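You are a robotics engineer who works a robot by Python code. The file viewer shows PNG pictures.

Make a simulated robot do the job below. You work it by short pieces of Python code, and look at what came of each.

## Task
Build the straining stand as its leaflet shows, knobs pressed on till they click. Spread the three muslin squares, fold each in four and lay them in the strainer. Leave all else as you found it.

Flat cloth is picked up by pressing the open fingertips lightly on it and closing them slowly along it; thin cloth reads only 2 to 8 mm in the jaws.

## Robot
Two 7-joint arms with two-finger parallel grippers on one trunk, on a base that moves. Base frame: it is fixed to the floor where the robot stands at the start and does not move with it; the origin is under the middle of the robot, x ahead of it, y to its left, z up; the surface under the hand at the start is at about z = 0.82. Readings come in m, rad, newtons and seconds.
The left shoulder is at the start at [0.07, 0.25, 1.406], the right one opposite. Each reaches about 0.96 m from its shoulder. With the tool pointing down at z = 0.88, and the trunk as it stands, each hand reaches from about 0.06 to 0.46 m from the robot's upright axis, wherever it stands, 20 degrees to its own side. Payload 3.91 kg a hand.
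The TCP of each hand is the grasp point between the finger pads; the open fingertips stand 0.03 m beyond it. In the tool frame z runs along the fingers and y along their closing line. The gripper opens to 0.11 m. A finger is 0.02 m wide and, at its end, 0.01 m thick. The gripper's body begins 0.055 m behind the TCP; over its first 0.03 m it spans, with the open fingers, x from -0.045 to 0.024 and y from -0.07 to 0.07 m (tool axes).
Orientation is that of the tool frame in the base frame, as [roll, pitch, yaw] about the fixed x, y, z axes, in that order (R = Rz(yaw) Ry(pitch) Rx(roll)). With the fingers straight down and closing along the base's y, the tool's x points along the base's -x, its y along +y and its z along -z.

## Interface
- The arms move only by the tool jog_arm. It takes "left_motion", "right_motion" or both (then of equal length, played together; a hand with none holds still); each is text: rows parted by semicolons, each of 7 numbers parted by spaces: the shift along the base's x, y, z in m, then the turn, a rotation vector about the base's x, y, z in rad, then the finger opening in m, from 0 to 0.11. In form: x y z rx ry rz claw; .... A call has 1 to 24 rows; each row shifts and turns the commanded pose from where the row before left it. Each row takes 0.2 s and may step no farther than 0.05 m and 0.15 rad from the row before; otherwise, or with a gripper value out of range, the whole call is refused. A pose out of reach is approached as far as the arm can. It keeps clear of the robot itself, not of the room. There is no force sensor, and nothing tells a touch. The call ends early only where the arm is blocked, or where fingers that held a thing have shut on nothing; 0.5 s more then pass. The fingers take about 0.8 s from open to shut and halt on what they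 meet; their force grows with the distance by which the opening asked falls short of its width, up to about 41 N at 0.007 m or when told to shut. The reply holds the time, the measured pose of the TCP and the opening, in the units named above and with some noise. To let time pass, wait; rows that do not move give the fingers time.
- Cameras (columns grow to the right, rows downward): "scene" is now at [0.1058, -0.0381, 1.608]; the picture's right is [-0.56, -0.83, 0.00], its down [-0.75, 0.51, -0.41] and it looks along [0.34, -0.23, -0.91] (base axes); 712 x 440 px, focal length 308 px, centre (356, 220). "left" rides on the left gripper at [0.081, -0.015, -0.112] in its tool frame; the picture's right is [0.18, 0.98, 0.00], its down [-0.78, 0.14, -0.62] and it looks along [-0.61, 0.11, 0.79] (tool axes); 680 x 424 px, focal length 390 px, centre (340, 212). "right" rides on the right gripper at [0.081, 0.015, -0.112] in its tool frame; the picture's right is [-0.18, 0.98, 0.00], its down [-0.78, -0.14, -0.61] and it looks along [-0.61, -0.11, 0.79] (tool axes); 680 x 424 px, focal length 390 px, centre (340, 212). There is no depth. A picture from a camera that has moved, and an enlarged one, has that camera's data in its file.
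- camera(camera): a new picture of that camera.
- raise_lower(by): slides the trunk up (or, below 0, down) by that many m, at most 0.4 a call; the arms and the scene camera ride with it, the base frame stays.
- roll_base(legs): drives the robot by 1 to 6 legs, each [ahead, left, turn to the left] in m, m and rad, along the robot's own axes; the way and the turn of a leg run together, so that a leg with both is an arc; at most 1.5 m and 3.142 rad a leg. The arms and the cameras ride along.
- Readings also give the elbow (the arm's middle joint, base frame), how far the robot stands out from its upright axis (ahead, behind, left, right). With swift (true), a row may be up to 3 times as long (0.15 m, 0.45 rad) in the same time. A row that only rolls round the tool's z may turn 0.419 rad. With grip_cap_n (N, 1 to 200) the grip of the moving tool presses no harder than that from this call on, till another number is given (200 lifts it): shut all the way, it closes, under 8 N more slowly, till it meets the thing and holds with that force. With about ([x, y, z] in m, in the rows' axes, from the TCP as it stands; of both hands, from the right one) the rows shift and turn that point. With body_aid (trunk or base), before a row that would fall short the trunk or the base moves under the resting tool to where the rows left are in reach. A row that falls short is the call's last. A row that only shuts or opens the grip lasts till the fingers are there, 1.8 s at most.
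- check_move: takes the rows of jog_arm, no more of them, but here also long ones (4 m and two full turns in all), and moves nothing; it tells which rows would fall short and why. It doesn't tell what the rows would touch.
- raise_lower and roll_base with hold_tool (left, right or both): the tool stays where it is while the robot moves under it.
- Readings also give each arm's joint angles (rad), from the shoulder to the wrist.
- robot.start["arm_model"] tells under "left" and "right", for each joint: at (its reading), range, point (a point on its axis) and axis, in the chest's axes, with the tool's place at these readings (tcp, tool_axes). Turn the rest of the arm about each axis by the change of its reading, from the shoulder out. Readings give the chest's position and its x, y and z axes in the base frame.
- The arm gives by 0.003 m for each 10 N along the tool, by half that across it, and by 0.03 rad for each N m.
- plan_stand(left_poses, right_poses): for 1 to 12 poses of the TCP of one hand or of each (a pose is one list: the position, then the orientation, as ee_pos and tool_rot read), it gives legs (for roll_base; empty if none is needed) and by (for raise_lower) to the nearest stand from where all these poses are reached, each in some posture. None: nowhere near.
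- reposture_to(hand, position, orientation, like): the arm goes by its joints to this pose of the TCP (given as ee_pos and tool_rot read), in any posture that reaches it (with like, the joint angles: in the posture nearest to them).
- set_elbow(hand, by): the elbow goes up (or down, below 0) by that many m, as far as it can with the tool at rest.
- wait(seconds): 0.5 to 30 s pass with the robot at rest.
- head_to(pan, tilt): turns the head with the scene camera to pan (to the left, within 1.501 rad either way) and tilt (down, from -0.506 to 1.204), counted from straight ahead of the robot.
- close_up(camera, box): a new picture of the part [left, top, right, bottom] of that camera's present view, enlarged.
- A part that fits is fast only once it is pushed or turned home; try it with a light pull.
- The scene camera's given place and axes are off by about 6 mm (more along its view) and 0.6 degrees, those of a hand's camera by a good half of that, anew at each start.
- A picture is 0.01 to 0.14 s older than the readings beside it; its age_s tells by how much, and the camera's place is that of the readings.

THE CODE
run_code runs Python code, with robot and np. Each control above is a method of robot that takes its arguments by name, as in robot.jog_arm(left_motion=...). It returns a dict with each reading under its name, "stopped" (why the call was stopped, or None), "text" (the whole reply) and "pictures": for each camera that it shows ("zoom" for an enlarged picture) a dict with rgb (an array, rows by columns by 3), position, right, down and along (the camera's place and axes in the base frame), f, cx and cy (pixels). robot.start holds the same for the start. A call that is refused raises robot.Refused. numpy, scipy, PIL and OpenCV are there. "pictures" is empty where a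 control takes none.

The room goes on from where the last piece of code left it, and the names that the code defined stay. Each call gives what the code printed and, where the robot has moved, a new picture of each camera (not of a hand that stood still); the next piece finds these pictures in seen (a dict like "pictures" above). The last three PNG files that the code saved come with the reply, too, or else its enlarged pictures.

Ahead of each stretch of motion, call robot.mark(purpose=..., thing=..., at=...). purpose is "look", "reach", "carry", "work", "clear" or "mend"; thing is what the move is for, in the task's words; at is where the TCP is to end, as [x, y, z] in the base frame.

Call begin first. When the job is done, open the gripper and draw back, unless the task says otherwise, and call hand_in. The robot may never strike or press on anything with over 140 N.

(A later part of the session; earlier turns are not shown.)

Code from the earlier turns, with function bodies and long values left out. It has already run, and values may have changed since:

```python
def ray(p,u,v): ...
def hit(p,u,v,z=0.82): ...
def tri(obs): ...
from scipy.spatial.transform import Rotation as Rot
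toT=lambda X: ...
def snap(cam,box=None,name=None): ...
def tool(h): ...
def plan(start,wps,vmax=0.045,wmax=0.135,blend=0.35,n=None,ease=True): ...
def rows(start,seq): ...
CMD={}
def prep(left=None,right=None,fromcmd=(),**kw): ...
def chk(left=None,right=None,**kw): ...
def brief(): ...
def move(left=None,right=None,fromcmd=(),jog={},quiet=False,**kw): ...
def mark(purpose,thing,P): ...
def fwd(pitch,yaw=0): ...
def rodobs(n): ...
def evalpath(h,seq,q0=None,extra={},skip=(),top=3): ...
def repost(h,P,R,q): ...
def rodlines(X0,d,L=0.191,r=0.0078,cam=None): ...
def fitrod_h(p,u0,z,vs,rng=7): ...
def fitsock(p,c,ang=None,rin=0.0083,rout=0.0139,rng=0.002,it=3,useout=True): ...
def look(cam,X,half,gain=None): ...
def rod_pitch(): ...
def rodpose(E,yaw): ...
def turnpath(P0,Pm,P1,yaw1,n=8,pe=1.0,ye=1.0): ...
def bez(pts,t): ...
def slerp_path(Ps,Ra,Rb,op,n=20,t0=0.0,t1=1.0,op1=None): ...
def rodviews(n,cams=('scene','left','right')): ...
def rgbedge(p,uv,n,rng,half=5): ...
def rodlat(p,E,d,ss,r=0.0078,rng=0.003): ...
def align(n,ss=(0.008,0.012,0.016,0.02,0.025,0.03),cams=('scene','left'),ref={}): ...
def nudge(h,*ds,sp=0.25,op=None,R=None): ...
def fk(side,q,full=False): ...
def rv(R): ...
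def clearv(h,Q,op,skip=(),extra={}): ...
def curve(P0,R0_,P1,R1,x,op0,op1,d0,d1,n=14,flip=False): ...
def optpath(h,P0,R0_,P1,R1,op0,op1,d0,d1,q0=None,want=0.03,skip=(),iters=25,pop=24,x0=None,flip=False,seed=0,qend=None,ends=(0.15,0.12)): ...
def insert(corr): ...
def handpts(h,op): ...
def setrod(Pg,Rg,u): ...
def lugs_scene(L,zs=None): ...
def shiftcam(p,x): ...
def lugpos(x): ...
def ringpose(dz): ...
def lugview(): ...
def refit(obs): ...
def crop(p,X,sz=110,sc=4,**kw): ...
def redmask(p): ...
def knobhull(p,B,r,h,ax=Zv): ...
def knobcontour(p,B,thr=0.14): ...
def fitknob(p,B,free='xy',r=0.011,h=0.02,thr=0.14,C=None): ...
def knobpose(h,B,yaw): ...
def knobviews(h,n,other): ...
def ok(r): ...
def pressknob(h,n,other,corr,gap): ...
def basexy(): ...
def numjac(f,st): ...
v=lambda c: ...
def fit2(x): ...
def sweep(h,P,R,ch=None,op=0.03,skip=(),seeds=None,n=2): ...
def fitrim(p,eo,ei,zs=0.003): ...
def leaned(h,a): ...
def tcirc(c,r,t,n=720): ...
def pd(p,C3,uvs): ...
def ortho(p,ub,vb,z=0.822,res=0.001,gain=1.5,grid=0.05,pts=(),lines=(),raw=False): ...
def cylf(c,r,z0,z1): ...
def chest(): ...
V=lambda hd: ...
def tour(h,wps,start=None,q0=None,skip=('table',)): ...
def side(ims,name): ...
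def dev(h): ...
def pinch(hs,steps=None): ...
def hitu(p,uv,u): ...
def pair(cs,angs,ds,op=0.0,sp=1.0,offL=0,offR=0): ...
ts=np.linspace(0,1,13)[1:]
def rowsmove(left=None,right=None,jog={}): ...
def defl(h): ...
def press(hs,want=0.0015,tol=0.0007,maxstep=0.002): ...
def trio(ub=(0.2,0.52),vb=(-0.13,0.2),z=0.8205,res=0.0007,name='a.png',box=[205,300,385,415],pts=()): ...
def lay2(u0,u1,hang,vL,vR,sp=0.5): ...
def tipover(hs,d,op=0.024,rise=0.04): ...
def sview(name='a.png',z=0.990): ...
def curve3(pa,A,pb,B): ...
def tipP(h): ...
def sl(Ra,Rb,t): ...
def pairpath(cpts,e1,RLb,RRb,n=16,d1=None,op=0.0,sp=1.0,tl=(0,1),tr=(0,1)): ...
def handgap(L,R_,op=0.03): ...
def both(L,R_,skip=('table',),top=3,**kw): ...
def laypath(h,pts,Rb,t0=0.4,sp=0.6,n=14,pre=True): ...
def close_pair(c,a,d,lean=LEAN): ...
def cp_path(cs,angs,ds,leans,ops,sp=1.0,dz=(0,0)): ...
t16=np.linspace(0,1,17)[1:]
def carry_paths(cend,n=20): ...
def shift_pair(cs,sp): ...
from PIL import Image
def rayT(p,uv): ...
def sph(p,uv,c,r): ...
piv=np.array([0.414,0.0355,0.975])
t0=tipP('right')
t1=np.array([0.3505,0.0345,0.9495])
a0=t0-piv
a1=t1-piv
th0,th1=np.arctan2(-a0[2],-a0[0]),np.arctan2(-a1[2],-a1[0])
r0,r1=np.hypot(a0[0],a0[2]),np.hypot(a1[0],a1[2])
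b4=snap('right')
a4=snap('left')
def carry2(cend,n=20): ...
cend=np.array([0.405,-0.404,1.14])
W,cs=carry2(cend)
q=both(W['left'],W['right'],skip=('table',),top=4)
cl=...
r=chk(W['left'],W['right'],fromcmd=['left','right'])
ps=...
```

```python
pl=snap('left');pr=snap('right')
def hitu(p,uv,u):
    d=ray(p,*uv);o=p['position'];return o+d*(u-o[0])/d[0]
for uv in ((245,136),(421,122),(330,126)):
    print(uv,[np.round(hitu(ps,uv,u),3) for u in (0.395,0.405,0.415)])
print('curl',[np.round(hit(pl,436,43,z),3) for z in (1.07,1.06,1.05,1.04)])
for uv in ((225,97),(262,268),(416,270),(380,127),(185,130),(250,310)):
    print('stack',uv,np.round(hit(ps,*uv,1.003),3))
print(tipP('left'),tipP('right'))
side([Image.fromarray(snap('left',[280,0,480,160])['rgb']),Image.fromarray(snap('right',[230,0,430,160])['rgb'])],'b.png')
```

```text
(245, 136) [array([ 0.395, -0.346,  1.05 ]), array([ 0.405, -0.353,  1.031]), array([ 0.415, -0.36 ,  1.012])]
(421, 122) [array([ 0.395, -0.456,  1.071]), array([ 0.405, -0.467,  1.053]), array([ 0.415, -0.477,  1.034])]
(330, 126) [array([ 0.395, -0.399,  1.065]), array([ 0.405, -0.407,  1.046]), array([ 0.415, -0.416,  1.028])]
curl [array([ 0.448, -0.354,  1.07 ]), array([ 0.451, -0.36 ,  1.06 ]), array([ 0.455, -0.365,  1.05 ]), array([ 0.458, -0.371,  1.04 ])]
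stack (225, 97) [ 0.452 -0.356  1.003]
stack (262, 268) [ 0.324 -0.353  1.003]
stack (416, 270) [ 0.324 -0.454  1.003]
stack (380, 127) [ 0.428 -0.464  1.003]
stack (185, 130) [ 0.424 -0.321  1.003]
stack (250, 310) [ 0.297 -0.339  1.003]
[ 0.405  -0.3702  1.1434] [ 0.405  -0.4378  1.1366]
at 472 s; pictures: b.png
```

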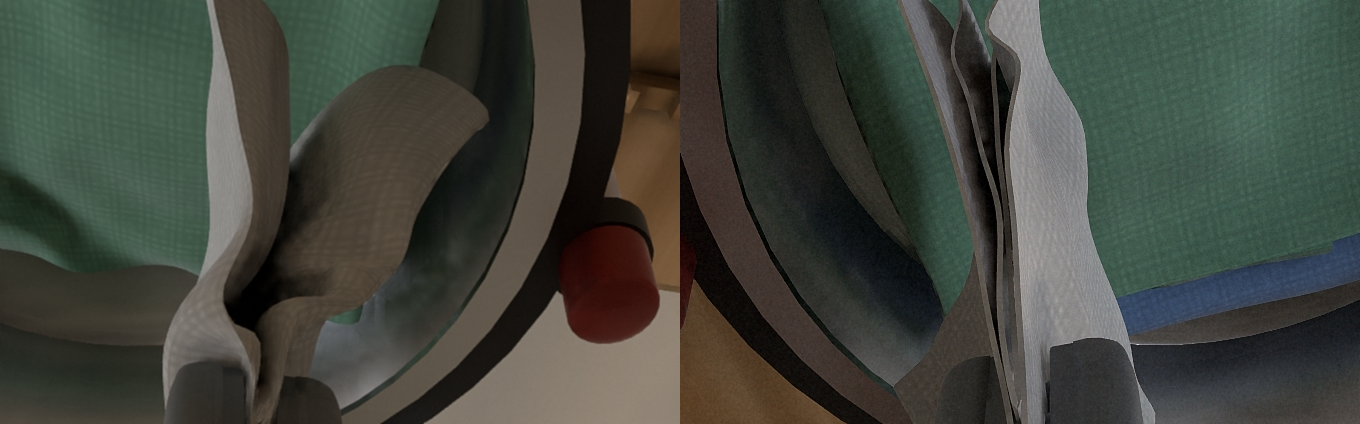

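```python
A=np.array([0.425,-0.402,1.116]);B=np.array([0.322,-0.402,1.017]);c0=(tipP('left')+tipP('right'))/2
cs=[(c0+A)/2+[0.004,0,0.002],A]+[bez([A,A+[-0.02,0,-0.042],B+[0.055,0,0.018],B],t) for t in ts]
W=shift_pair(cs,0.45)
both(W['left'],W['right'],skip=('table','strainer'))
move(**W,fromcmd=['left','right'])
ps=snap('scene',[420,260,580,400]);Image.fromarray(ps['rgb']).save('a.png')
```

```text
rows 10 err 0.000 jmargin [1.47 0.25 0.69 0.91 1.37 0.87 2.71] qend [ 1.33 -0.15 -1.88  1.61  1.23 -1.01  0.29] elb [0.39 0.05 1.33] [(('body', 'r2'), 0.038), (('fing', 'ring'), 0.039), (('fing', 'r2'), 0.044)]
   rows 10 err 0.000 jmargin [1.57 1.2  0.79 0.33 1.2  0.82 2.14] qend [ 1.17  1.36 -1.77  2.18  1.37 -0.91 -0.77] elb [ 0.11 -0.76  1.38] [(('body', 'r3'), 0.038), (('fing', 'ring'), 0.041), (('body', 'ring'), 0.048)]
hand gap 0.033
10 rows, t 474.9
left [ 0.3247 -0.3574  1.0485] z [-0.0027 -0.3131 -0.9497] x [ 0.006   0.9497 -0.3131] open 0.0031 q [1.33, -0.138, -1.868, 1.618, 1.222, -1.019, 0.281] elb [0.3924 0.0551 1.3262]
right [ 0.324  -0.446   1.0419] z [-0.0042  0.3118 -0.9501] x [ 0.0017 -0.9501 -0.3118] open 0.0034 q [1.141, 1.367, -1.733, 2.189, 1.374, -0.92, -0.775] elb [ 0.1028 -0.7595  1.3809]
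at 475 s; pictures: scene, right, left, a.png
```

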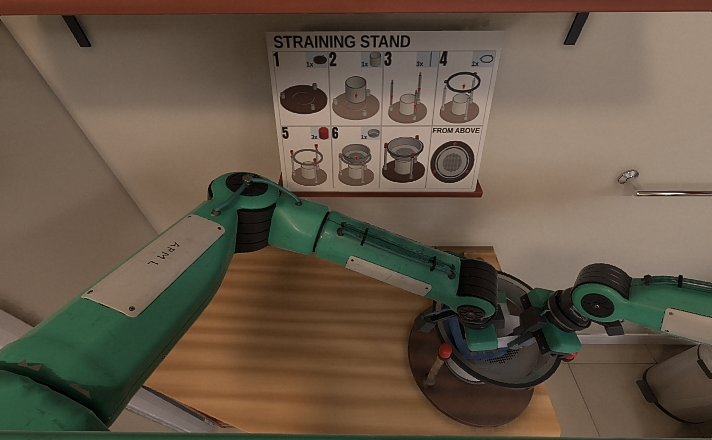

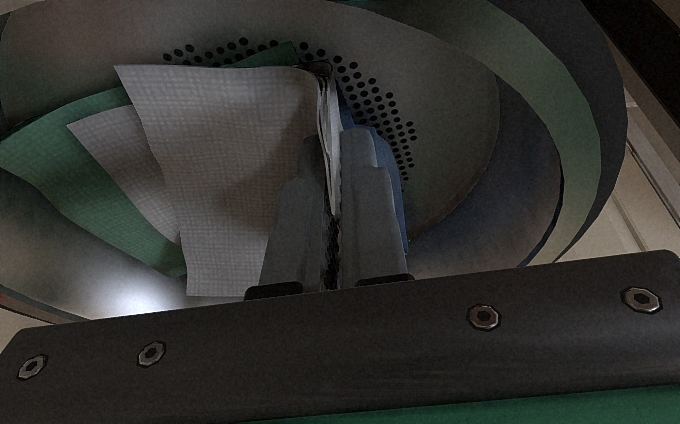

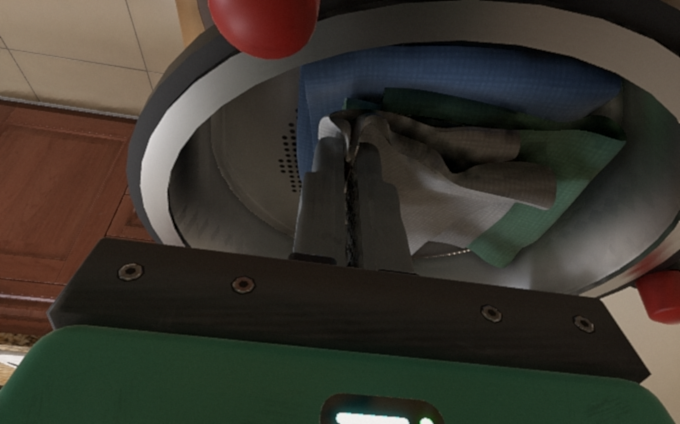

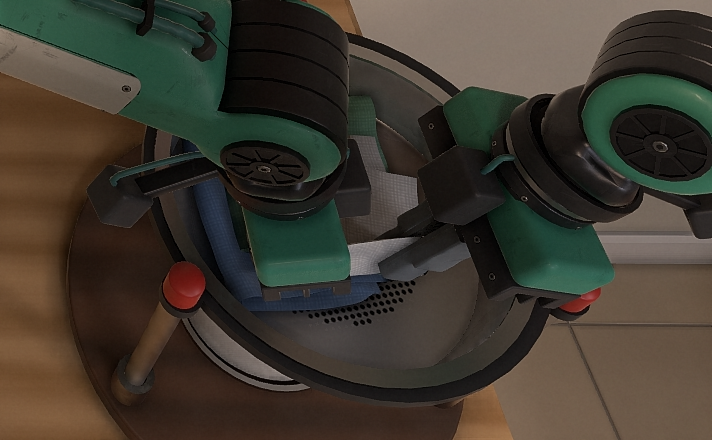

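```python
pl=snap('left');pr=snap('right')
a=snap('left',[310,60,650,290]);b=snap('right',[0,30,380,320])
def bright(p,g=2.0): return Image.fromarray(np.clip(255*(p['rgb']/255.*g)**0.8,0,255).astype(np.uint8))
side([bright(a),bright(b)],'a.png')
side([ortho(q,(0.26,0.48),(-0.51,-0.30),z=1.008,res=0.0005,grid=0.02,gain=2.5) for q in (pl,ps,pr)],'b.png')
```

```text
at 475 s; pictures: a.png, b.png
```

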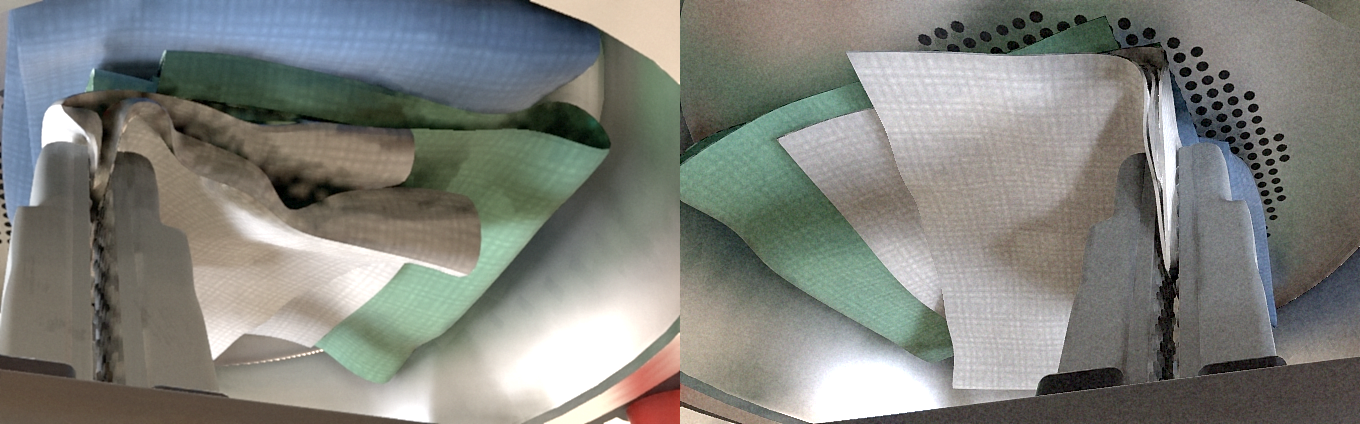

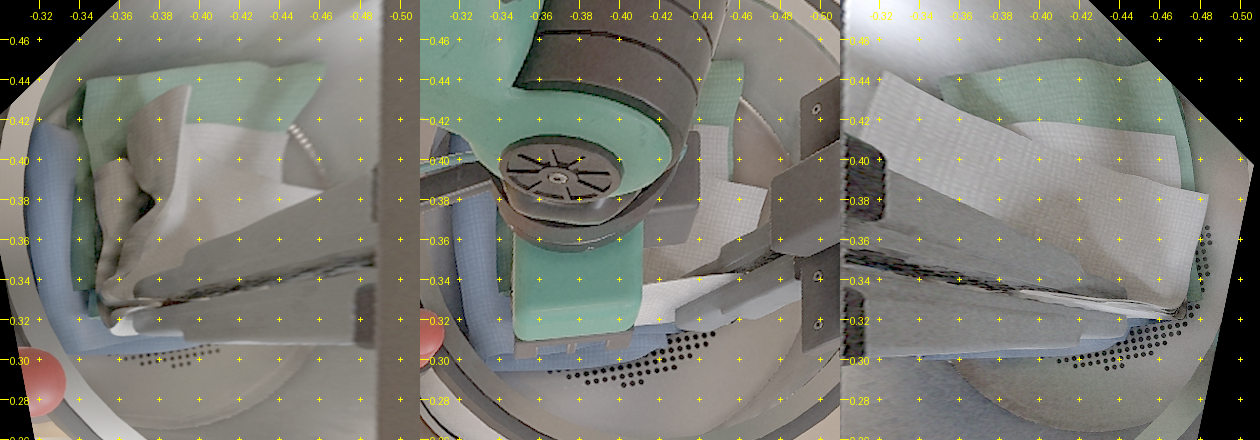

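```python
print('outer top corner',tri([(pr,(114,66)),(ps,(417,179))]))
print('inner corner',tri([(pr,(67,125)),(ps,(375,137))]))
print('curl corner',tri([(pr,(187,295)),(pl,(551,208))]))
print(hit(pl,519,140,1.012),hit(pl,521,160,1.02))
```

```text
outer top corner (array([ 0.389 , -0.479 ,  0.9986]), [array([-0.1,  0. ]), array([0.1, 0.1])])
inner corner (array([ 0.4215, -0.4599,  0.9979]), [array([-0.5,  0.1]), array([0.1, 0.2])])
curl corner (array([ 0.4166, -0.3684,  1.0288]), [array([ 0.6, -0.6]), array([0.7, 0.7])])
[ 0.3937 -0.3481  1.012 ] [ 0.3946 -0.3512  1.02  ]
at 475 s; pictures: none, as the robot has not moved
```

```python
c0=(tipP('left')+tipP('right'))/2;e0=tipP('left')-tipP('right')
A=np.array([0.40,-0.403,1.125])
pre=[bez([c0,c0+[0.02,0,0.025],A+[-0.015,0,-0.04],A],t) for t in (0.25,0.5,0.75,1)]
cT=np.array([0.378,-0.075,0.975])
W={'left':[],'right':[]};cs=[]
def addc(c,ang,sp):
    Rz=Rot.from_euler('z',ang,degrees=True).as_matrix();cs.append(c)
    for h,s in (('left',1),('right',-1)):
        R=Rz@CMD[h][1];W[h].append((c+s*Rz@e0/2-0.03*R[:,2],R,0,sp))
for c in pre: addc(c,0,0.55)
for t in np.linspace(0,1,21)[1:]:
    addc(bez([A,[0.385,-0.41,1.20],[0.36,-0.37,1.23],[0.345,-0.14,1.23],[0.33,-0.085,1.15],cT],t),-90*np.clip((t-0.3)/0.7,0,1),0.85)
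print(np.round(np.array(cs)[4::2],3))
q=both(W['left'],W['right'],skip=('table',),top=4)
cl=[np.array([0.378,-0.085,0.938]),np.array([0.378,-0.04,0.87]),np.array([0.378,0.018,0.832]),np.array([0.378,0.05,0.835]),np.array([0.378,0.05,0.88])]
for h in W:
    P,R=W[h][-1][:2];S=plan((P,R,0),[(P+c-cT,R,0.016) for c in cl]);evalpath(h,S,q0=q[h],top=5,skip=('table',))
```

```text
[[ 0.396 -0.403  1.143]
 [ 0.387 -0.394  1.171]
 [ 0.378 -0.369  1.192]
 [ 0.368 -0.329  1.203]
 [ 0.36  -0.279  1.205]
 [ 0.353 -0.224  1.195]
 [ 0.349 -0.171  1.173]
 [ 0.349 -0.127  1.137]
 [ 0.354 -0.096  1.085]
 [ 0.367 -0.079  1.016]]
   rows 24 err 0.000 jmargin [1.38 0.26 0.71 0.58 1.13 0.63 1.09] qend [ 1.27  0.38 -1.8   1.61  1.57 -1.35 -1.91] elb [0.37 0.26 1.31] [(('fing', 'strainer'), -0.013), (('cam', 'ledge'), 0.035), (('upper', 'shelf'), 0.045), (('fing', 'ring'), 0.046)]
   rows 24 err 0.000 jmargin [1.49 0.61 0.78 0.04 1.16 0.4  1.17] qend [ 1.04  0.21 -1.78  1.95  0.67 -1.57  1.84] elb [ 0.35 -0.44  1.22] [(('fing', 'strainer'), -0.02), (('body', 'r3'), 0.045), (('fing', 'ring'), 0.049), (('body', 'strainer'), 0.053)]
hand gap 0.032
   rows 7 err 0.000 jmargin [1.73 0.75 0.68 0.95 1.31 0.69 0.83] qend [ 1.16  0.57 -1.88  1.55  1.49 -1.21 -2.15] elb [0.33 0.33 1.28] [(('fore', 'ledge'), 0.057), (('wrist', 'ledge'), 0.058), (('cam', 'ledge'), 0.074), (('fore', 'leaflet'), 0.085), (('wrist', 'leaflet'), 0.086)]
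   rows 7 err 0.000 jmargin [1.95 0.28 0.69 0.59 2.23 0.48 1.17] qend [ 0.89 -0.11 -1.83  1.45  0.59 -1.42  1.78] elb [ 0.32 -0.31  1.17] [(('fore', 'r2'), 0.028), (('upper', 'r2'), 0.037), (('fore', 'strainer'), 0.051), (('fore', 'ring'), 0.052), (('upper', 'strainer'), 0.055)]
at 475 s; pictures: none, as the robot has not moved
```

```python
W={'left':[],'right':[]};cs=[]
for c in pre: addc(c,0,0.55)
for t in np.linspace(0,1,21)[1:]:
    addc(bez([A,[0.39,-0.41,1.20],[0.375,-0.37,1.22],[0.35,-0.14,1.22],[0.325,-0.085,1.15],cT],t),-90*np.clip((t-0.35)/0.65,0,1),0.85)
q=both(W['left'],W['right'],skip=('table','strainer'),top=4)
r=chk(W['left'],W['right'],fromcmd=['left','right'])
```

```text
rows 24 err 0.000 jmargin [1.38 0.26 0.71 0.57 1.14 0.65 1.09] qend [ 1.28  0.38 -1.81  1.61  1.58 -1.34 -1.91] elb [0.37 0.26 1.31] [(('cam', 'ledge'), 0.036), (('upper', 'shelf'), 0.046), (('fing', 'ring'), 0.046), (('body', 'r2'), 0.047)]
   rows 24 err 0.000 jmargin [1.5  0.61 0.8  0.07 1.17 0.4  1.18] qend [ 1.03  0.21 -1.77  1.95  0.66 -1.58  1.82] elb [ 0.35 -0.44  1.22] [(('body', 'r3'), 0.045), (('fing', 'ring'), 0.049), (('fing', 'r3'), 0.054), (('body', 'ring'), 0.058)]
hand gap 0.033
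24 rows: every row is in reach
at 475 s; pictures: scene
```

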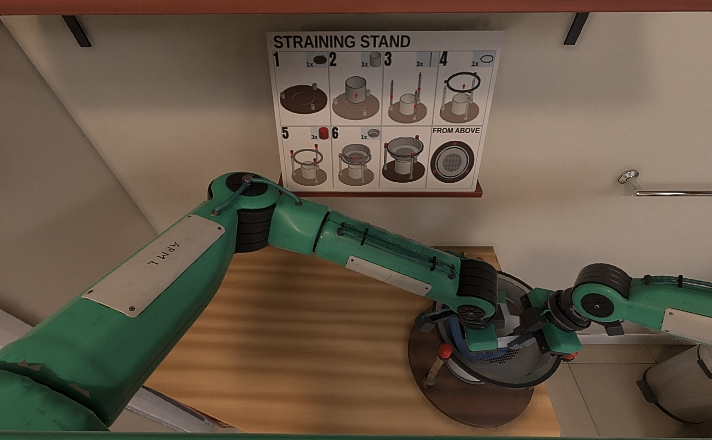

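```python
mark('mend','white muslin square',[0.42,0.018,0.863])
move(**W,fromcmd=['left','right'])
b4=snap('right');a4=snap('left');side([Image.fromarray(a4['rgb']),Image.fromarray(b4['rgb'])],'a.png')
ps=snap('scene',[420,260,580,400]);Image.fromarray(ps['rgb']).save('b.png')
```

```text
24 rows, t 480.8
Traceback (most recent call last):
  File "code21", line 44, in brief
    P,R=tool(h);print(h,P,'z',R[:,2],'x',R[:,0],'open',ST[h+'_opening'],'q',ST[h+'_joint angles'],'elb',toT(ST[h+'_elbow']))
        ~~~~^^^
  File "code21", line 9, in tool
    return toolof(snap(h))
                  ~~~~^^^
  File "code16", line 3, in snap
    p=_snap(cam,box,name);return cal(p)
  File "code12", line 23, in snap
    p=cT(p);p['cam']=cam
TypeError: 'numpy.ndarray' object is not callable
at 481 s; pictures: scene, right, left
```

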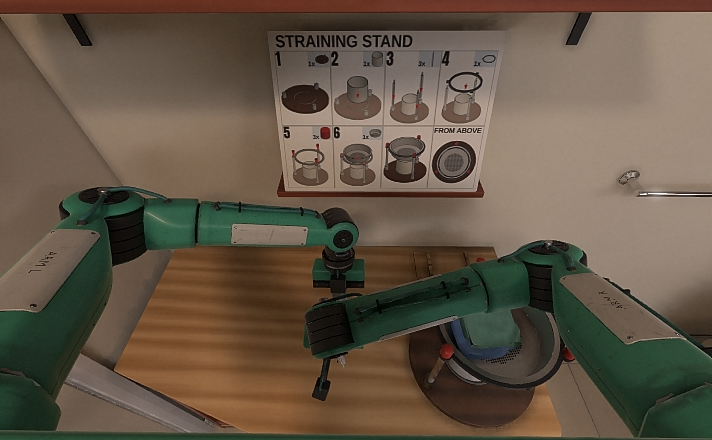

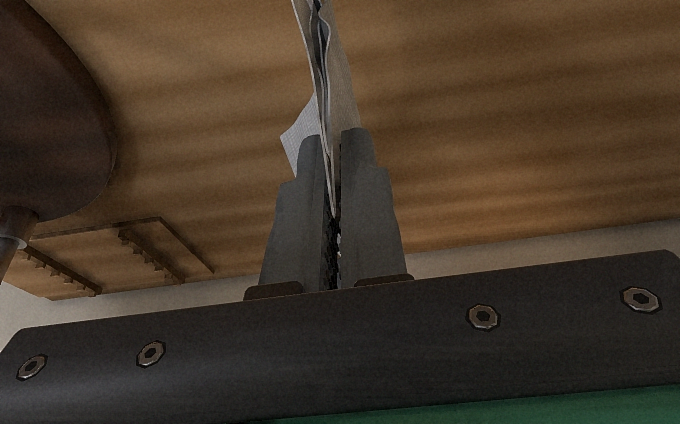

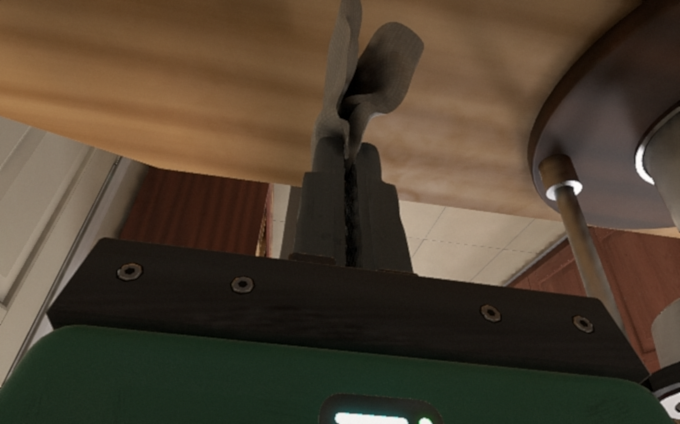

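```python
import linecache,re
cTab=cT.copy()
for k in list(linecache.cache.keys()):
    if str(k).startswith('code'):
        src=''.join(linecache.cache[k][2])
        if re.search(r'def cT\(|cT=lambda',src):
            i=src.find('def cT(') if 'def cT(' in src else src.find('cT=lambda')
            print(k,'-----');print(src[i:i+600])
```

```text
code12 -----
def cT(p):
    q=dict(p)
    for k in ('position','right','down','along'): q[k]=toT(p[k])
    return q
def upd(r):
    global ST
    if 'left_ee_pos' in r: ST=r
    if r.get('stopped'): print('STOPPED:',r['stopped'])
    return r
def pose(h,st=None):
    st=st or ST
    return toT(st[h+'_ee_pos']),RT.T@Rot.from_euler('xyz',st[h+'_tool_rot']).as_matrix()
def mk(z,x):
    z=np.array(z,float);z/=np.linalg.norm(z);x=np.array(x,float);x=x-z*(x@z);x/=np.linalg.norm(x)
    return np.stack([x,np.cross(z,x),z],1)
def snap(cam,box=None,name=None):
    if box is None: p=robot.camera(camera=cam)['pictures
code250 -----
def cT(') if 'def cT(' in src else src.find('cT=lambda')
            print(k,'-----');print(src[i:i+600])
at 481 s; pictures: none, as the robot has not moved
```

```python
def cT(p):
    q=dict(p)
    for k in ('position','right','down','along'): q[k]=toT(p[k])
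    return q
brief();print(tipP('left'),tipP('right'))
b4=snap('right');a4=snap('left')
print('curl corner',tri([(a4,(423,43)),(b4,(281,136))]))
side([bright(snap('left',[250,0,470,200]),1.5),bright(snap('right',[220,0,440,220]),1.5)],'a.png')
ps=snap('scene',[420,260,580,400]);Image.fromarray(ps['rgb']).save('b.png')
```

```text
left [ 0.4229 -0.0733  1.0062] z [-0.3109 -0.0016 -0.9505] x [ 0.9504 -0.0066 -0.3109] open 0.0031 q [1.285, 0.379, -1.812, 1.62, 1.583, -1.339, -1.913] elb [0.3728 0.2588 1.3129]
right [ 0.3368 -0.0744  1.    ] z [ 0.3094  0.0043 -0.9509] x [-0.9509 -0.003  -0.3094] open 0.0034 q [1.044, 0.211, -1.784, 1.958, 0.661, -1.571, 1.84] elb [ 0.3523 -0.4361  1.2221]
[ 0.4118 -0.075   0.9784] [ 0.3442 -0.075   0.9716]
curl corner (array([ 0.4145, -0.117 ,  0.8825]), [array([4.5, 1.6]), array([ 3.9, -1.4])])
at 482 s; pictures: a.png, b.png
```

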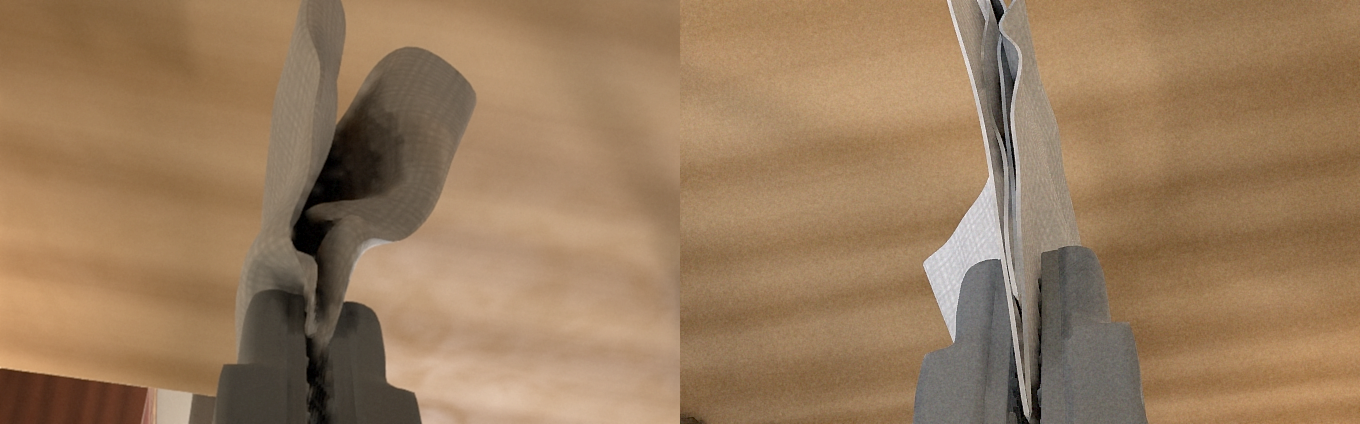

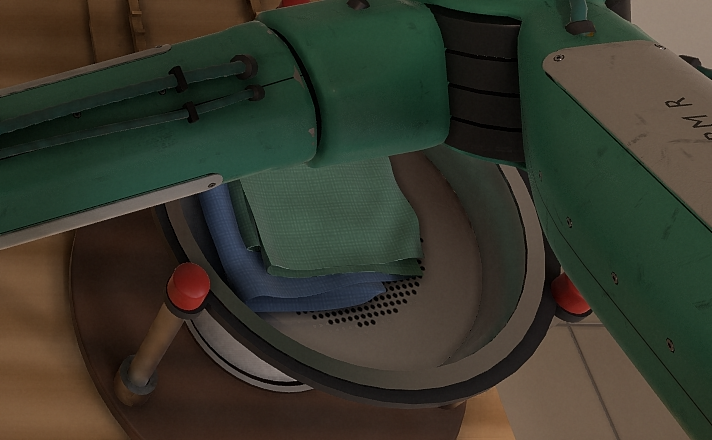

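```python
c0=(tipP('left')+tipP('right'))/2
A=np.array([0.378,-0.082,0.942]);B=np.array([0.378,0.022,0.8355])
cs=[A]+[bez([A,A+[0,0.025,-0.042],B+[0,-0.055,0.018],B],t) for t in ts]
W=shift_pair(cs,0.5)
both(W['left'],W['right'])
move(**W,fromcmd=['left','right'])
pl,ps,pr=trio(ub=(0.28,0.48),vb=(-0.13,0.1),res=0.0005)
```

```text
rows 10 err 0.000 jmargin [1.7  0.74 0.66 0.92 1.29 0.68 0.86] qend [ 1.1   0.47 -1.9   1.42  1.48 -1.16 -2.14] elb [0.34 0.3  1.25] [(('fore', 'ledge'), 0.057), (('wrist', 'ledge'), 0.058), (('cam', 'ledge'), 0.063)]
   rows 10 err 0.000 jmargin [1.94 0.35 0.69 0.57 2.22 0.46 1.17] qend [ 0.85 -0.05 -1.88  1.43  0.54 -1.34  1.79] elb [ 0.31 -0.33  1.16] [(('fore', 'r2'), 0.028), (('upper', 'r2'), 0.041), (('fore', 'strainer'), 0.051)]
hand gap 0.033
10 rows, t 484.0
left [0.4228 0.0236 0.8669] z [-0.3108 -0.0008 -0.9505] x [ 0.9504 -0.0068 -0.3108] open 0.0031 q [1.1, 0.475, -1.892, 1.428, 1.477, -1.164, -2.154] elb [0.333  0.2945 1.2541]
right [0.3368 0.0229 0.862 ] z [ 0.3101  0.002  -0.9507] x [-0.9507 -0.0029 -0.3102] open 0.0041 q [0.855, -0.058, -1.876, 1.435, 0.541, -1.344, 1.791] elb [ 0.3083 -0.3291  1.1589]
at 484 s; pictures: scene, right, left, a.png
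```

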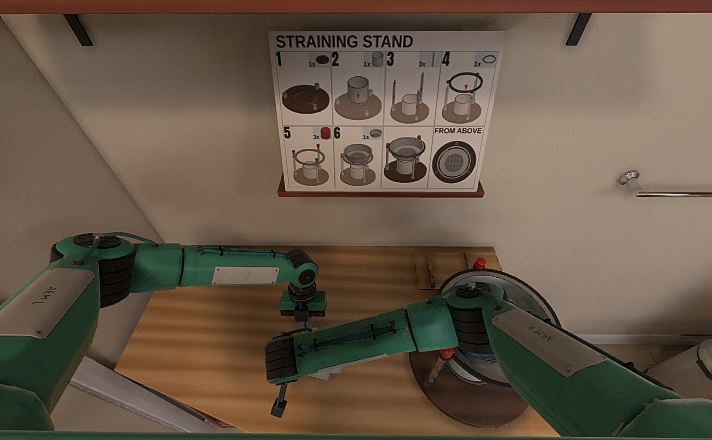

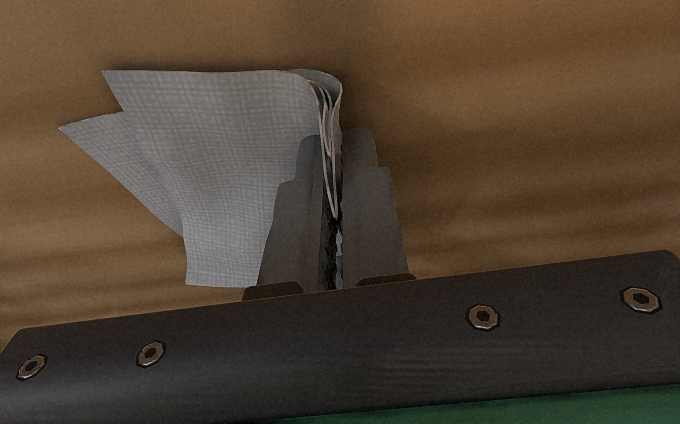

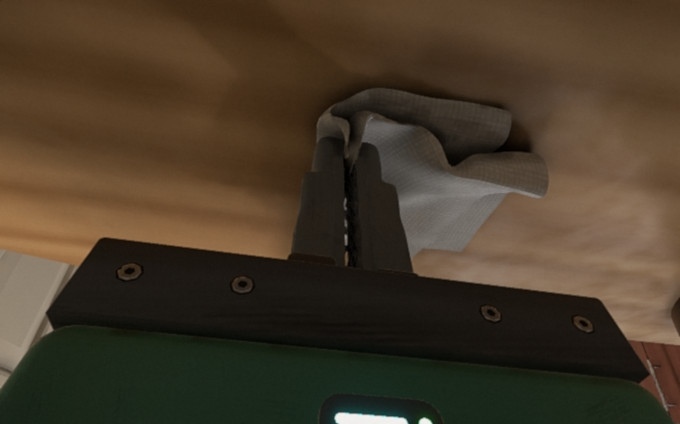

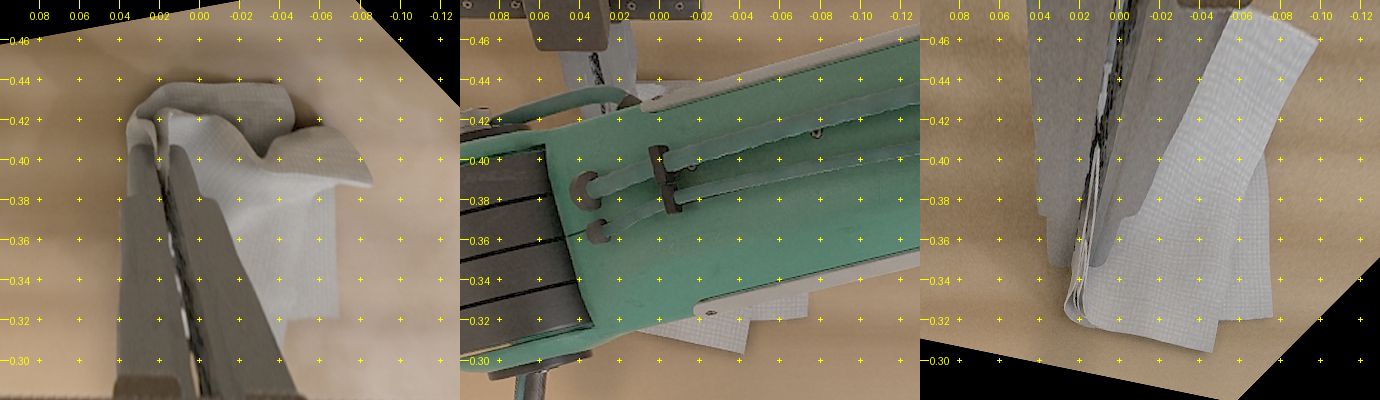

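```python
PL,RL=CMD['left'];PR,RR=CMD['right'];d=np.array([0,1.,0])
def rel(P,R): return [(P,R,0.014),(P+d*0.006,R,0.024),(P+d*0.016+[0,0,0.002],R,0.024),(P+d*0.024+[0,0,0.010],R,0.024),(P+d*0.026+[0,0,0.028],R,0.026),(P+d*0.02+[0,0,0.055],R,0.03)]
rowsmove(rel(PL,RL),rel(PR,RR));brief()
pl,ps,pr=trio(ub=(0.28,0.48),vb=(-0.13,0.1),res=0.0005)
```

```text
t 485.9
left [0.4228 0.0437 0.9222] z [-0.3116  0.0021 -0.9502] x [ 0.9502 -0.0059 -0.3116] open 0.03 q [1.187, 0.565, -1.885, 1.573, 1.503, -1.222, -2.121] elb [0.3306 0.3272 1.289 ]
right [0.3365 0.0428 0.9155] z [ 0.3116  0.0027 -0.9502] x [-0.9502 -0.0025 -0.3116] open 0.03 q [0.909, -0.087, -1.826, 1.511, 0.595, -1.447, 1.798] elb [ 0.3225 -0.3174  1.1778]
at 486 s; pictures: scene, right, left, a.png
```

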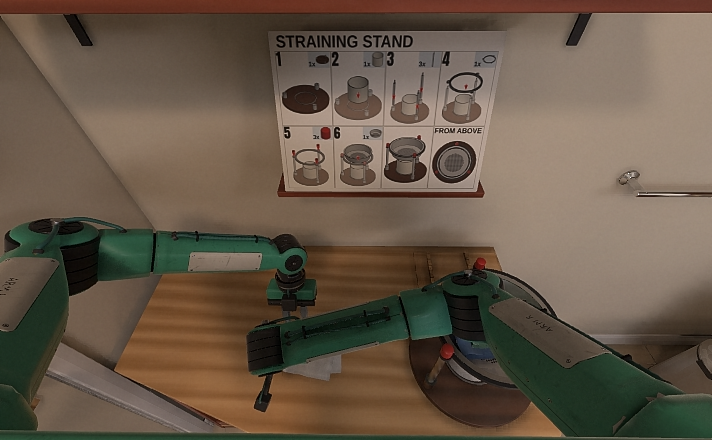

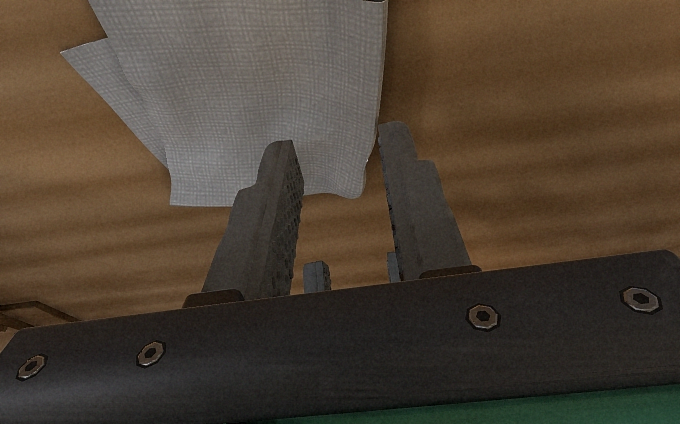

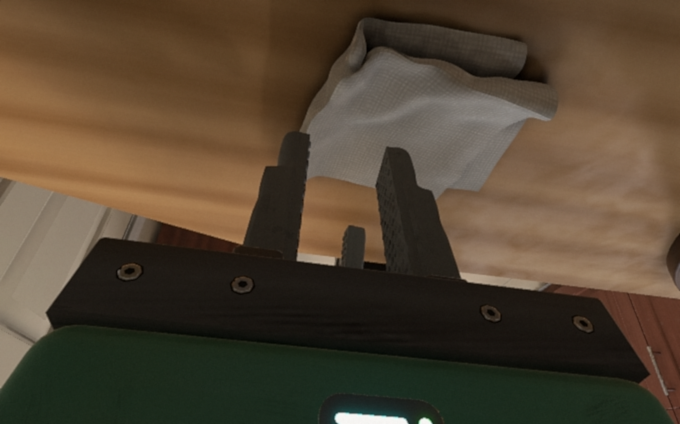

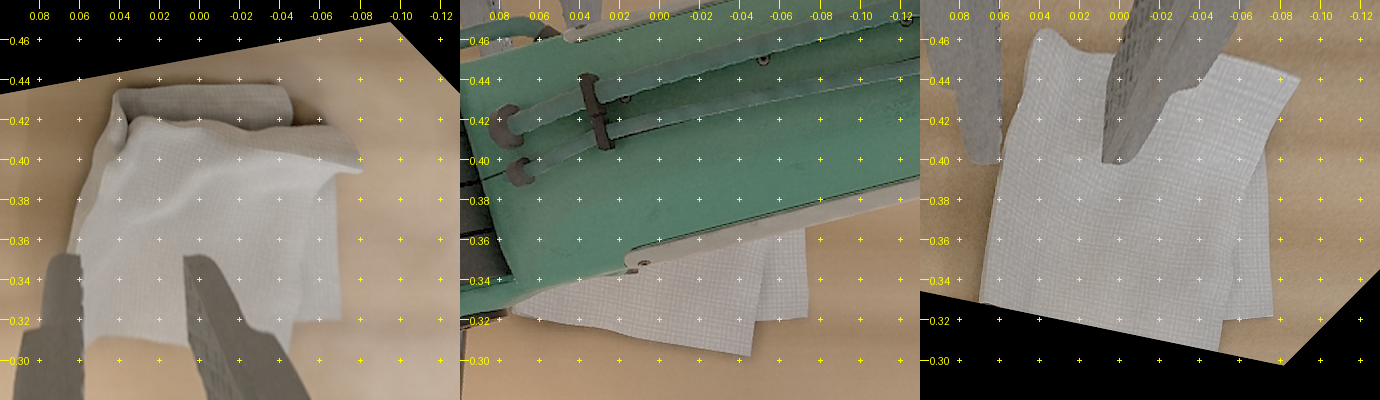

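```python
a=snap('left',[420,10,600,160]);b=snap('right',[100,110,320,260])
side([bright(a,1.6),bright(b,1.6)],'a.png')
print('curl corner',tri([(pl,(551,119)),(pr,(171,204))]))
print([np.round(hit(pl,*uv,z),3) for uv,z in (((552,86),0.826),((518,78),0.83),((526,44),0.822),((470,72),0.84))])
```

```text
curl corner (array([ 0.4109, -0.0668,  0.8427]), [array([3.6, 2.5]), array([ 3.2, -2.2])])
[array([ 0.42 , -0.064,  0.826]), array([ 0.424, -0.042,  0.83 ]), array([ 0.438, -0.04 ,  0.822]), array([ 0.429, -0.012,  0.84 ])]
at 486 s; pictures: a.png
```

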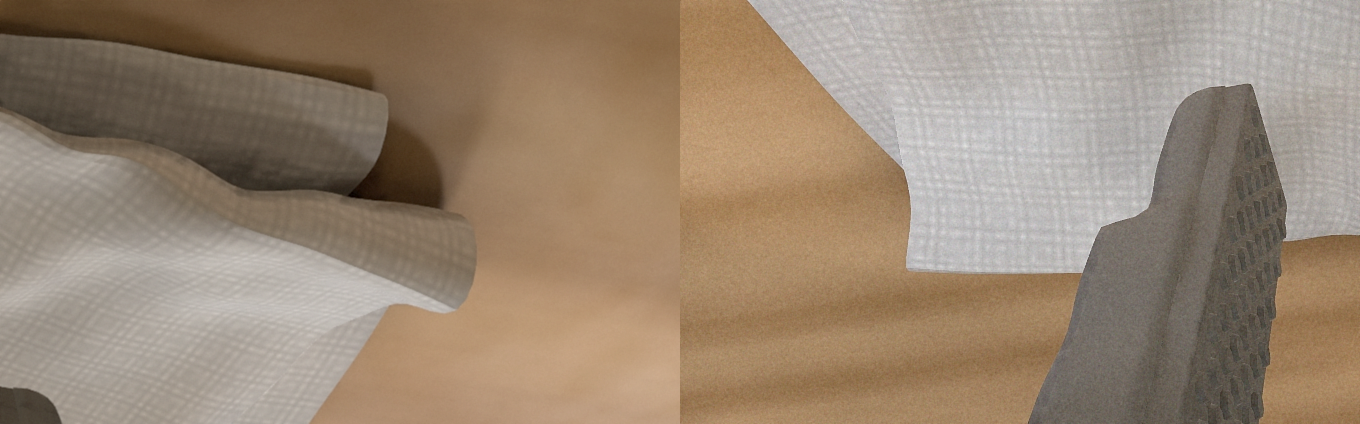

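```python
PL,RL=CMD['left'];PR,RR=CMD['right']
g=np.array([0.414,-0.058,0.858]);HG=70
def Rl(t): return fwd(18*(1-t)**2,-180+(HG+180)*t)
LW=[(bez([PL,PL+[0.01,0.03,0.02],g+[0,0.0,0.07],g+[0,0,0.035]],t),Rl(t),0.03+0.004*t) for t in t16]
arc=[(bez([g,g+[-0.015,0.005,0.085],[0.375,0.04,0.975],[0.40,0.12,0.95],[0.425,0.128,0.89]],t),V(HG-(HG+90)*t),0) for t in t16]
for park,Rp in (([0.25,-0.16,0.95],fwd(10,45)),([0.25,-0.17,1.0],V(60)),([0.24,-0.15,0.97],fwd(15,20)),([0.26,-0.18,1.04],V(90))):
    RW=[(np.array([0.27,-0.04,0.95]),fwd(14,15),0.03),(np.array(park),Rp,0.03)]
    print(park);q=both(LW,RW,top=3)
    S=plan((LW[-1][0],LW[-1][1],0.034),[(g,V(HG),0.034)]+arc)
    print('  arc gap',handgap(S,[(np.array(park),Rp)]*len(S),0.03))
evalpath('left',S,q0=q['left'],top=4,skip=('table',))
```

```text
[0.25, -0.16, 0.95]
   rows 34 err 0.000 jmargin [1.79 0.8  0.69 0.73 1.36 0.52 0.65] qend [ 0.65  0.4  -1.28  1.62  0.73 -1.49  2.35] elb [0.25 0.27 1.13] [(('fore', 'ledge'), 0.076), (('wrist', 'ledge'), 0.077), (('cam', 'ring'), 0.099)]
   rows 34 err 0.000 jmargin [1.83 0.33 0.47 0.37 2.21 0.54 1.21] qend [ 1.14  0.41 -2.1   2.15  0.65 -1.21  1.24] elb [ 0.35 -0.51  1.26] [(('body', 'r2'), 0.055), (('fore', 'r2'), 0.059), (('upper', 'r2'), 0.06)]
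hand gap 0.021
  arc gap 0.039
[0.25, -0.17, 1.0]
   rows 34 err 0.000 jmargin [1.79 0.8  0.69 0.73 1.36 0.52 0.65] qend [ 0.65  0.4  -1.28  1.62  0.73 -1.49  2.35] elb [0.25 0.27 1.13] [(('fore', 'ledge'), 0.076), (('wrist', 'ledge'), 0.077), (('cam', 'ring'), 0.099)]
   rows 34 err 0.000 jmargin [1.7  0.33 0.52 0.32 1.89 0.54 1.21] qend [ 1.26  0.39 -2.05  2.19  0.97 -1.29  0.92] elb [ 0.37 -0.5   1.3 ] [(('body', 'r2'), 0.056), (('fore', 'r2'), 0.059), (('upper', 'r2'), 0.061)]
hand gap 0.016
  arc gap 0.036
[0.24, -0.15, 0.97]
   rows 34 err 0.000 jmargin [1.79 0.8  0.69 0.73 1.36 0.52 0.65] qend [ 0.65  0.4  -1.28  1.62  0.73 -1.49  2.35] elb [0.25 0.27 1.13] [(('fore', 'ledge'), 0.076), (('wrist', 'ledge'), 0.077), (('cam', 'ring'), 0.099)]
   rows 34 err 0.000 jmargin [1.94 0.33 0.56 0.31 2.23 0.54 1.21] qend [ 1.03  0.39 -2.01  2.21  0.51 -1.44  1.69] elb [ 0.33 -0.5   1.22] [(('fore', 'r2'), 0.059), (('upper', 'r2'), 0.06), (('upper', 'strainer'), 0.076)]
hand gap 0.017
  arc gap 0.045
[0.26, -0.18, 1.04]
   rows 34 err 0.000 jmargin [1.79 0.8  0.69 0.73 1.36 0.52 0.65] qend [ 0.65  0.4  -1.28  1.62  0.73 -1.49  2.35] elb [0.25 0.27 1.13] [(('fore', 'ledge'), 0.076), (('wrist', 'ledge'), 0.077), (('cam', 'ring'), 0.099)]
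   rows 34 err 0.000 jmargin [1.52 0.34 0.45 0.26 1.78 0.54 1.21] qend [ 1.45  0.38 -2.11  2.26  1.09 -1.21  0.44] elb [ 0.39 -0.5   1.37] [(('fore', 'r2'), 0.059), (('upper', 'r2'), 0.062), (('cam', 'r2'), 0.077)]
hand gap 0.034
  arc gap 0.05
   rows 23 err 0.000 jmargin [1.79 0.78 0.79 0.62 1.81 0.55 0.67] qend [ 1.02  0.79 -1.77  1.7   1.05 -1.07 -0.48] elb [0.26 0.4  1.27] [(('upper', 'lwall'), 0.077), (('fore', 'lwall'), 0.091), (('cam', 'ring'), 0.105), (('cam', 'strainer'), 0.105)]
at 486 s; pictures: none, as the robot has not moved
```

```python
HG=68
t24=np.linspace(0,1,25)[1:]
def Rl(t): return fwd(18*max(0,1-2.5*t)**2,-180+(HG+180)*t)
LW=[(bez([PL,PL+[0.02,0.07,0.03],[0.46,0.10,0.96],[0.44,0.0,0.95],g+[0,0.0,0.06],g+[0,0,0.035]],t),Rl(t),0.03+0.004*t) for t in t24]
park=np.array([0.255,-0.175,1.03]);Rp=V(88)
RW=[(bez([PR,[0.27,-0.02,0.96],[0.25,-0.12,1.03],park],1-(1-t)**2),fwd(18*(1-t)**2,88*(1-(1-t)**1.5)),0.03) for t in t24]
N=32
```

```text
at 486 s; pictures: none, as the robot has not moved
```

```python
RW2=RW+[(park,Rp,0.03,1e-3/18)]
q=both(LW,RW2,top=3)
arc=[(bez([g,g+[-0.012,0.005,0.075],[0.378,0.04,0.965],[0.40,0.12,0.95],[0.425,0.128,0.89]],t),V(HG-(HG+90)*t),0) for t in t16]
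S=plan((LW[-1][0],LW[-1][1],0.034),[(g,V(HG),0.034)]+arc)
print('  arc gap',handgap(S,[(park,Rp)]*len(S),0.03))
fp=np.array([0.432,0.04,0.828]);print([round(float(np.linalg.norm(a[0]-[0,0,0.022]-fp)),3) for a in arc])
st,sq,rw,N=prep(LW,RW2,['left','right']);print(N)
r=robot.check_move(**{h+'_motion':'; '.join(rw[h][:24]) for h in rw});print(r['text'])
sub={h:[sq[h][i] for i in list(range(1,N,2))+[N-1]] for h in sq}
rw2={h:rows(st[h],sub[h]) for h in sub}
try:
    r=robot.check_move(**{h+'_motion':'; '.join(rw2[h]) for h in rw2});print(r['text'])
except Exception as e: print(e)
```

```text
rows 34 err 0.000 jmargin [1.78 0.81 0.68 0.75 1.38 0.55 0.65] qend [ 0.69  0.41 -1.34  1.62  0.77 -1.46  2.35] elb [0.26 0.27 1.14] [(('fore', 'ledge'), 0.076), (('wrist', 'ledge'), 0.077), (('cam', 'ring'), 0.099)]
   rows 34 err 0.000 jmargin [1.58 0.35 0.48 0.27 1.81 0.56 1.24] qend [ 1.39  0.38 -2.08  2.24  1.05 -1.25  0.46] elb [ 0.38 -0.5   1.35] [(('fore', 'r2'), 0.061), (('upper', 'r2'), 0.066), (('cam', 'r2'), 0.074)]
hand gap 0.043
  arc gap 0.051
[0.1, 0.1, 0.1, 0.099, 0.098, 0.098, 0.098, 0.099, 0.101, 0.102, 0.104, 0.105, 0.105, 0.104, 0.101, 0.097]
34
every row is in reach
every row is in reach
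at 486 s; pictures: scene
```

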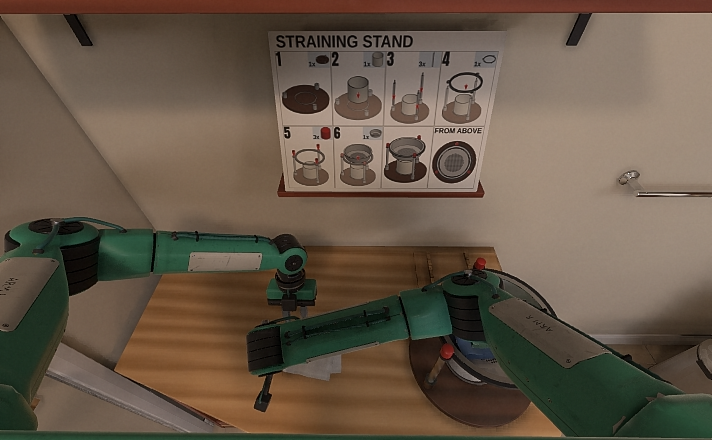

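```python
mark('mend','white muslin square',g)
move(LW,RW2,fromcmd=['left','right'])
pl,ps,pr=trio(ub=(0.28,0.48),vb=(-0.13,0.1),res=0.0005,z=0.83,pts=[(g[0],g[1],0.83)])
a=snap('left',[200,0,480,260]);bright(a,1.5).save('b.png')
```

```text
34 rows, t 493.7
left [ 0.4162 -0.0566  0.893 ] z [ 0.0012  0.0031 -1.    ] x [-0.3782 -0.9257 -0.0034] open 0.0331 q [0.698, 0.414, -1.34, 1.627, 0.77, -1.457, 2.346] elb [0.2544 0.272  1.1419]
right [ 0.2568 -0.1748  1.0301] z [-0.0053  0.0009 -1.    ] x [-0.0371 -0.9993 -0.0008] open 0.03 q [1.379, 0.37, -2.072, 2.241, 1.056, -1.258, 0.468] elb [ 0.383  -0.5     1.3439]
at 494 s; pictures: scene, right, left, a.png, b.png
```

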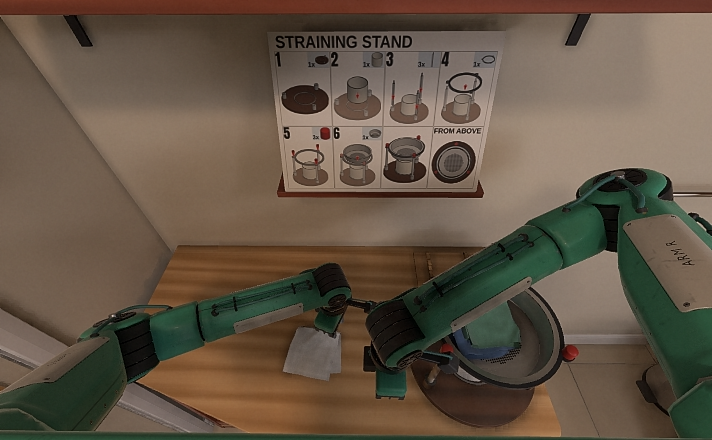

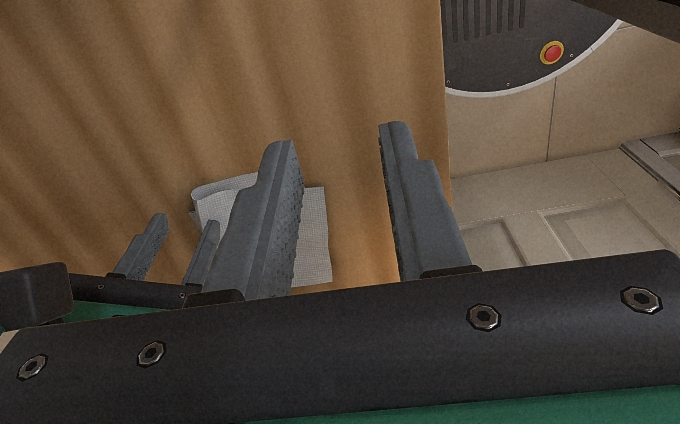

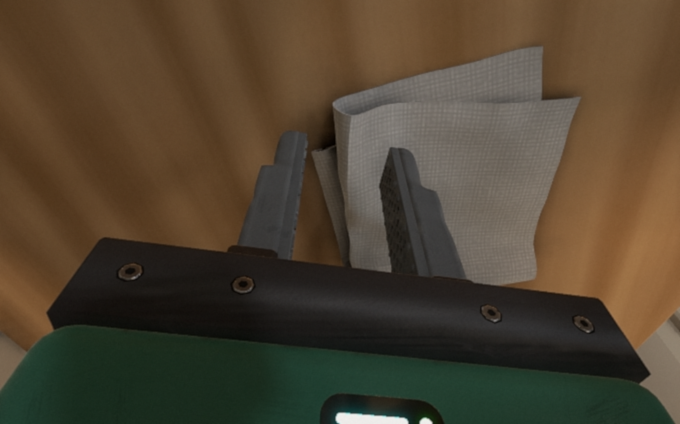

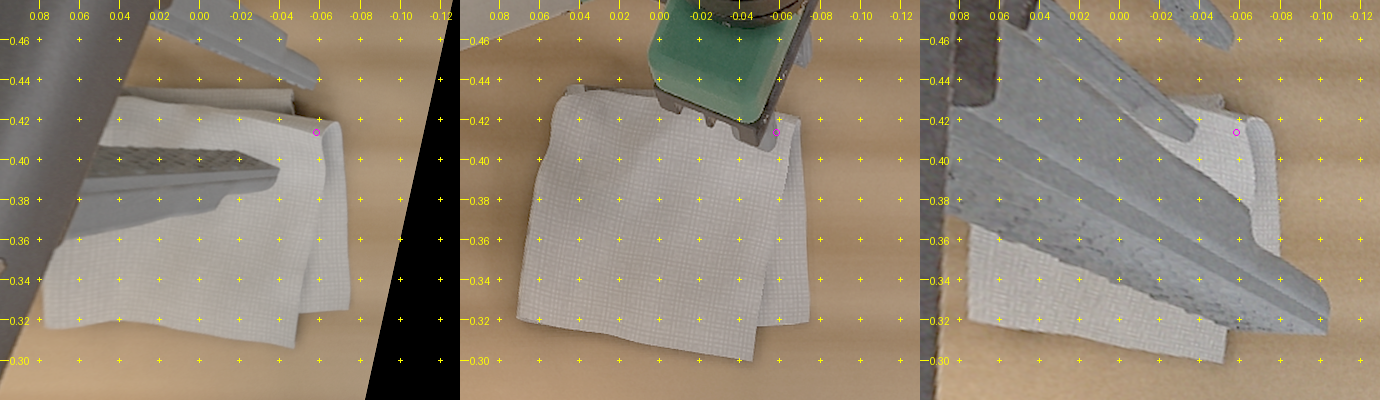

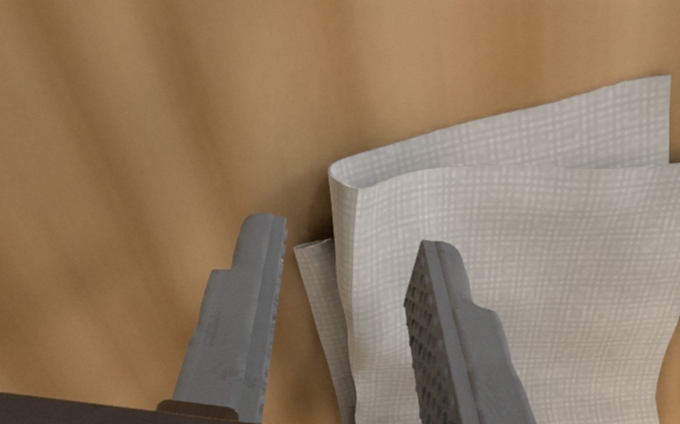

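```python
g=np.array([0.4125,-0.058,0.857]);R=V(HG)
rowsmove(left=[(g+[0,0,0.02],R,0.033),(g+[0,0,0.005],R,0.033),(g,R,0.033),(g,R,0.024),(g,R,0.014),(g,R,0)]);brief()
a=snap('left',[200,0,480,260]);bright(a,1.5).save('b.png')
```

```text
t 496.0
left [ 0.4146 -0.0572  0.8567] z [-0.0028  0.0043 -1.    ] x [-0.3794 -0.9252 -0.0029] open 0.0019 q [0.661, 0.389, -1.349, 1.541, 0.74, -1.395, 2.313] elb [0.2461 0.2619 1.131 ]
right [ 0.2568 -0.1748  1.0301] z [-0.0052  0.001  -1.    ] x [-0.0371 -0.9993 -0.0008] open 0.03 q [1.379, 0.37, -2.072, 2.241, 1.056, -1.258, 0.468] elb [ 0.383  -0.5     1.3439]
at 496 s; pictures: scene, left, b.png
```

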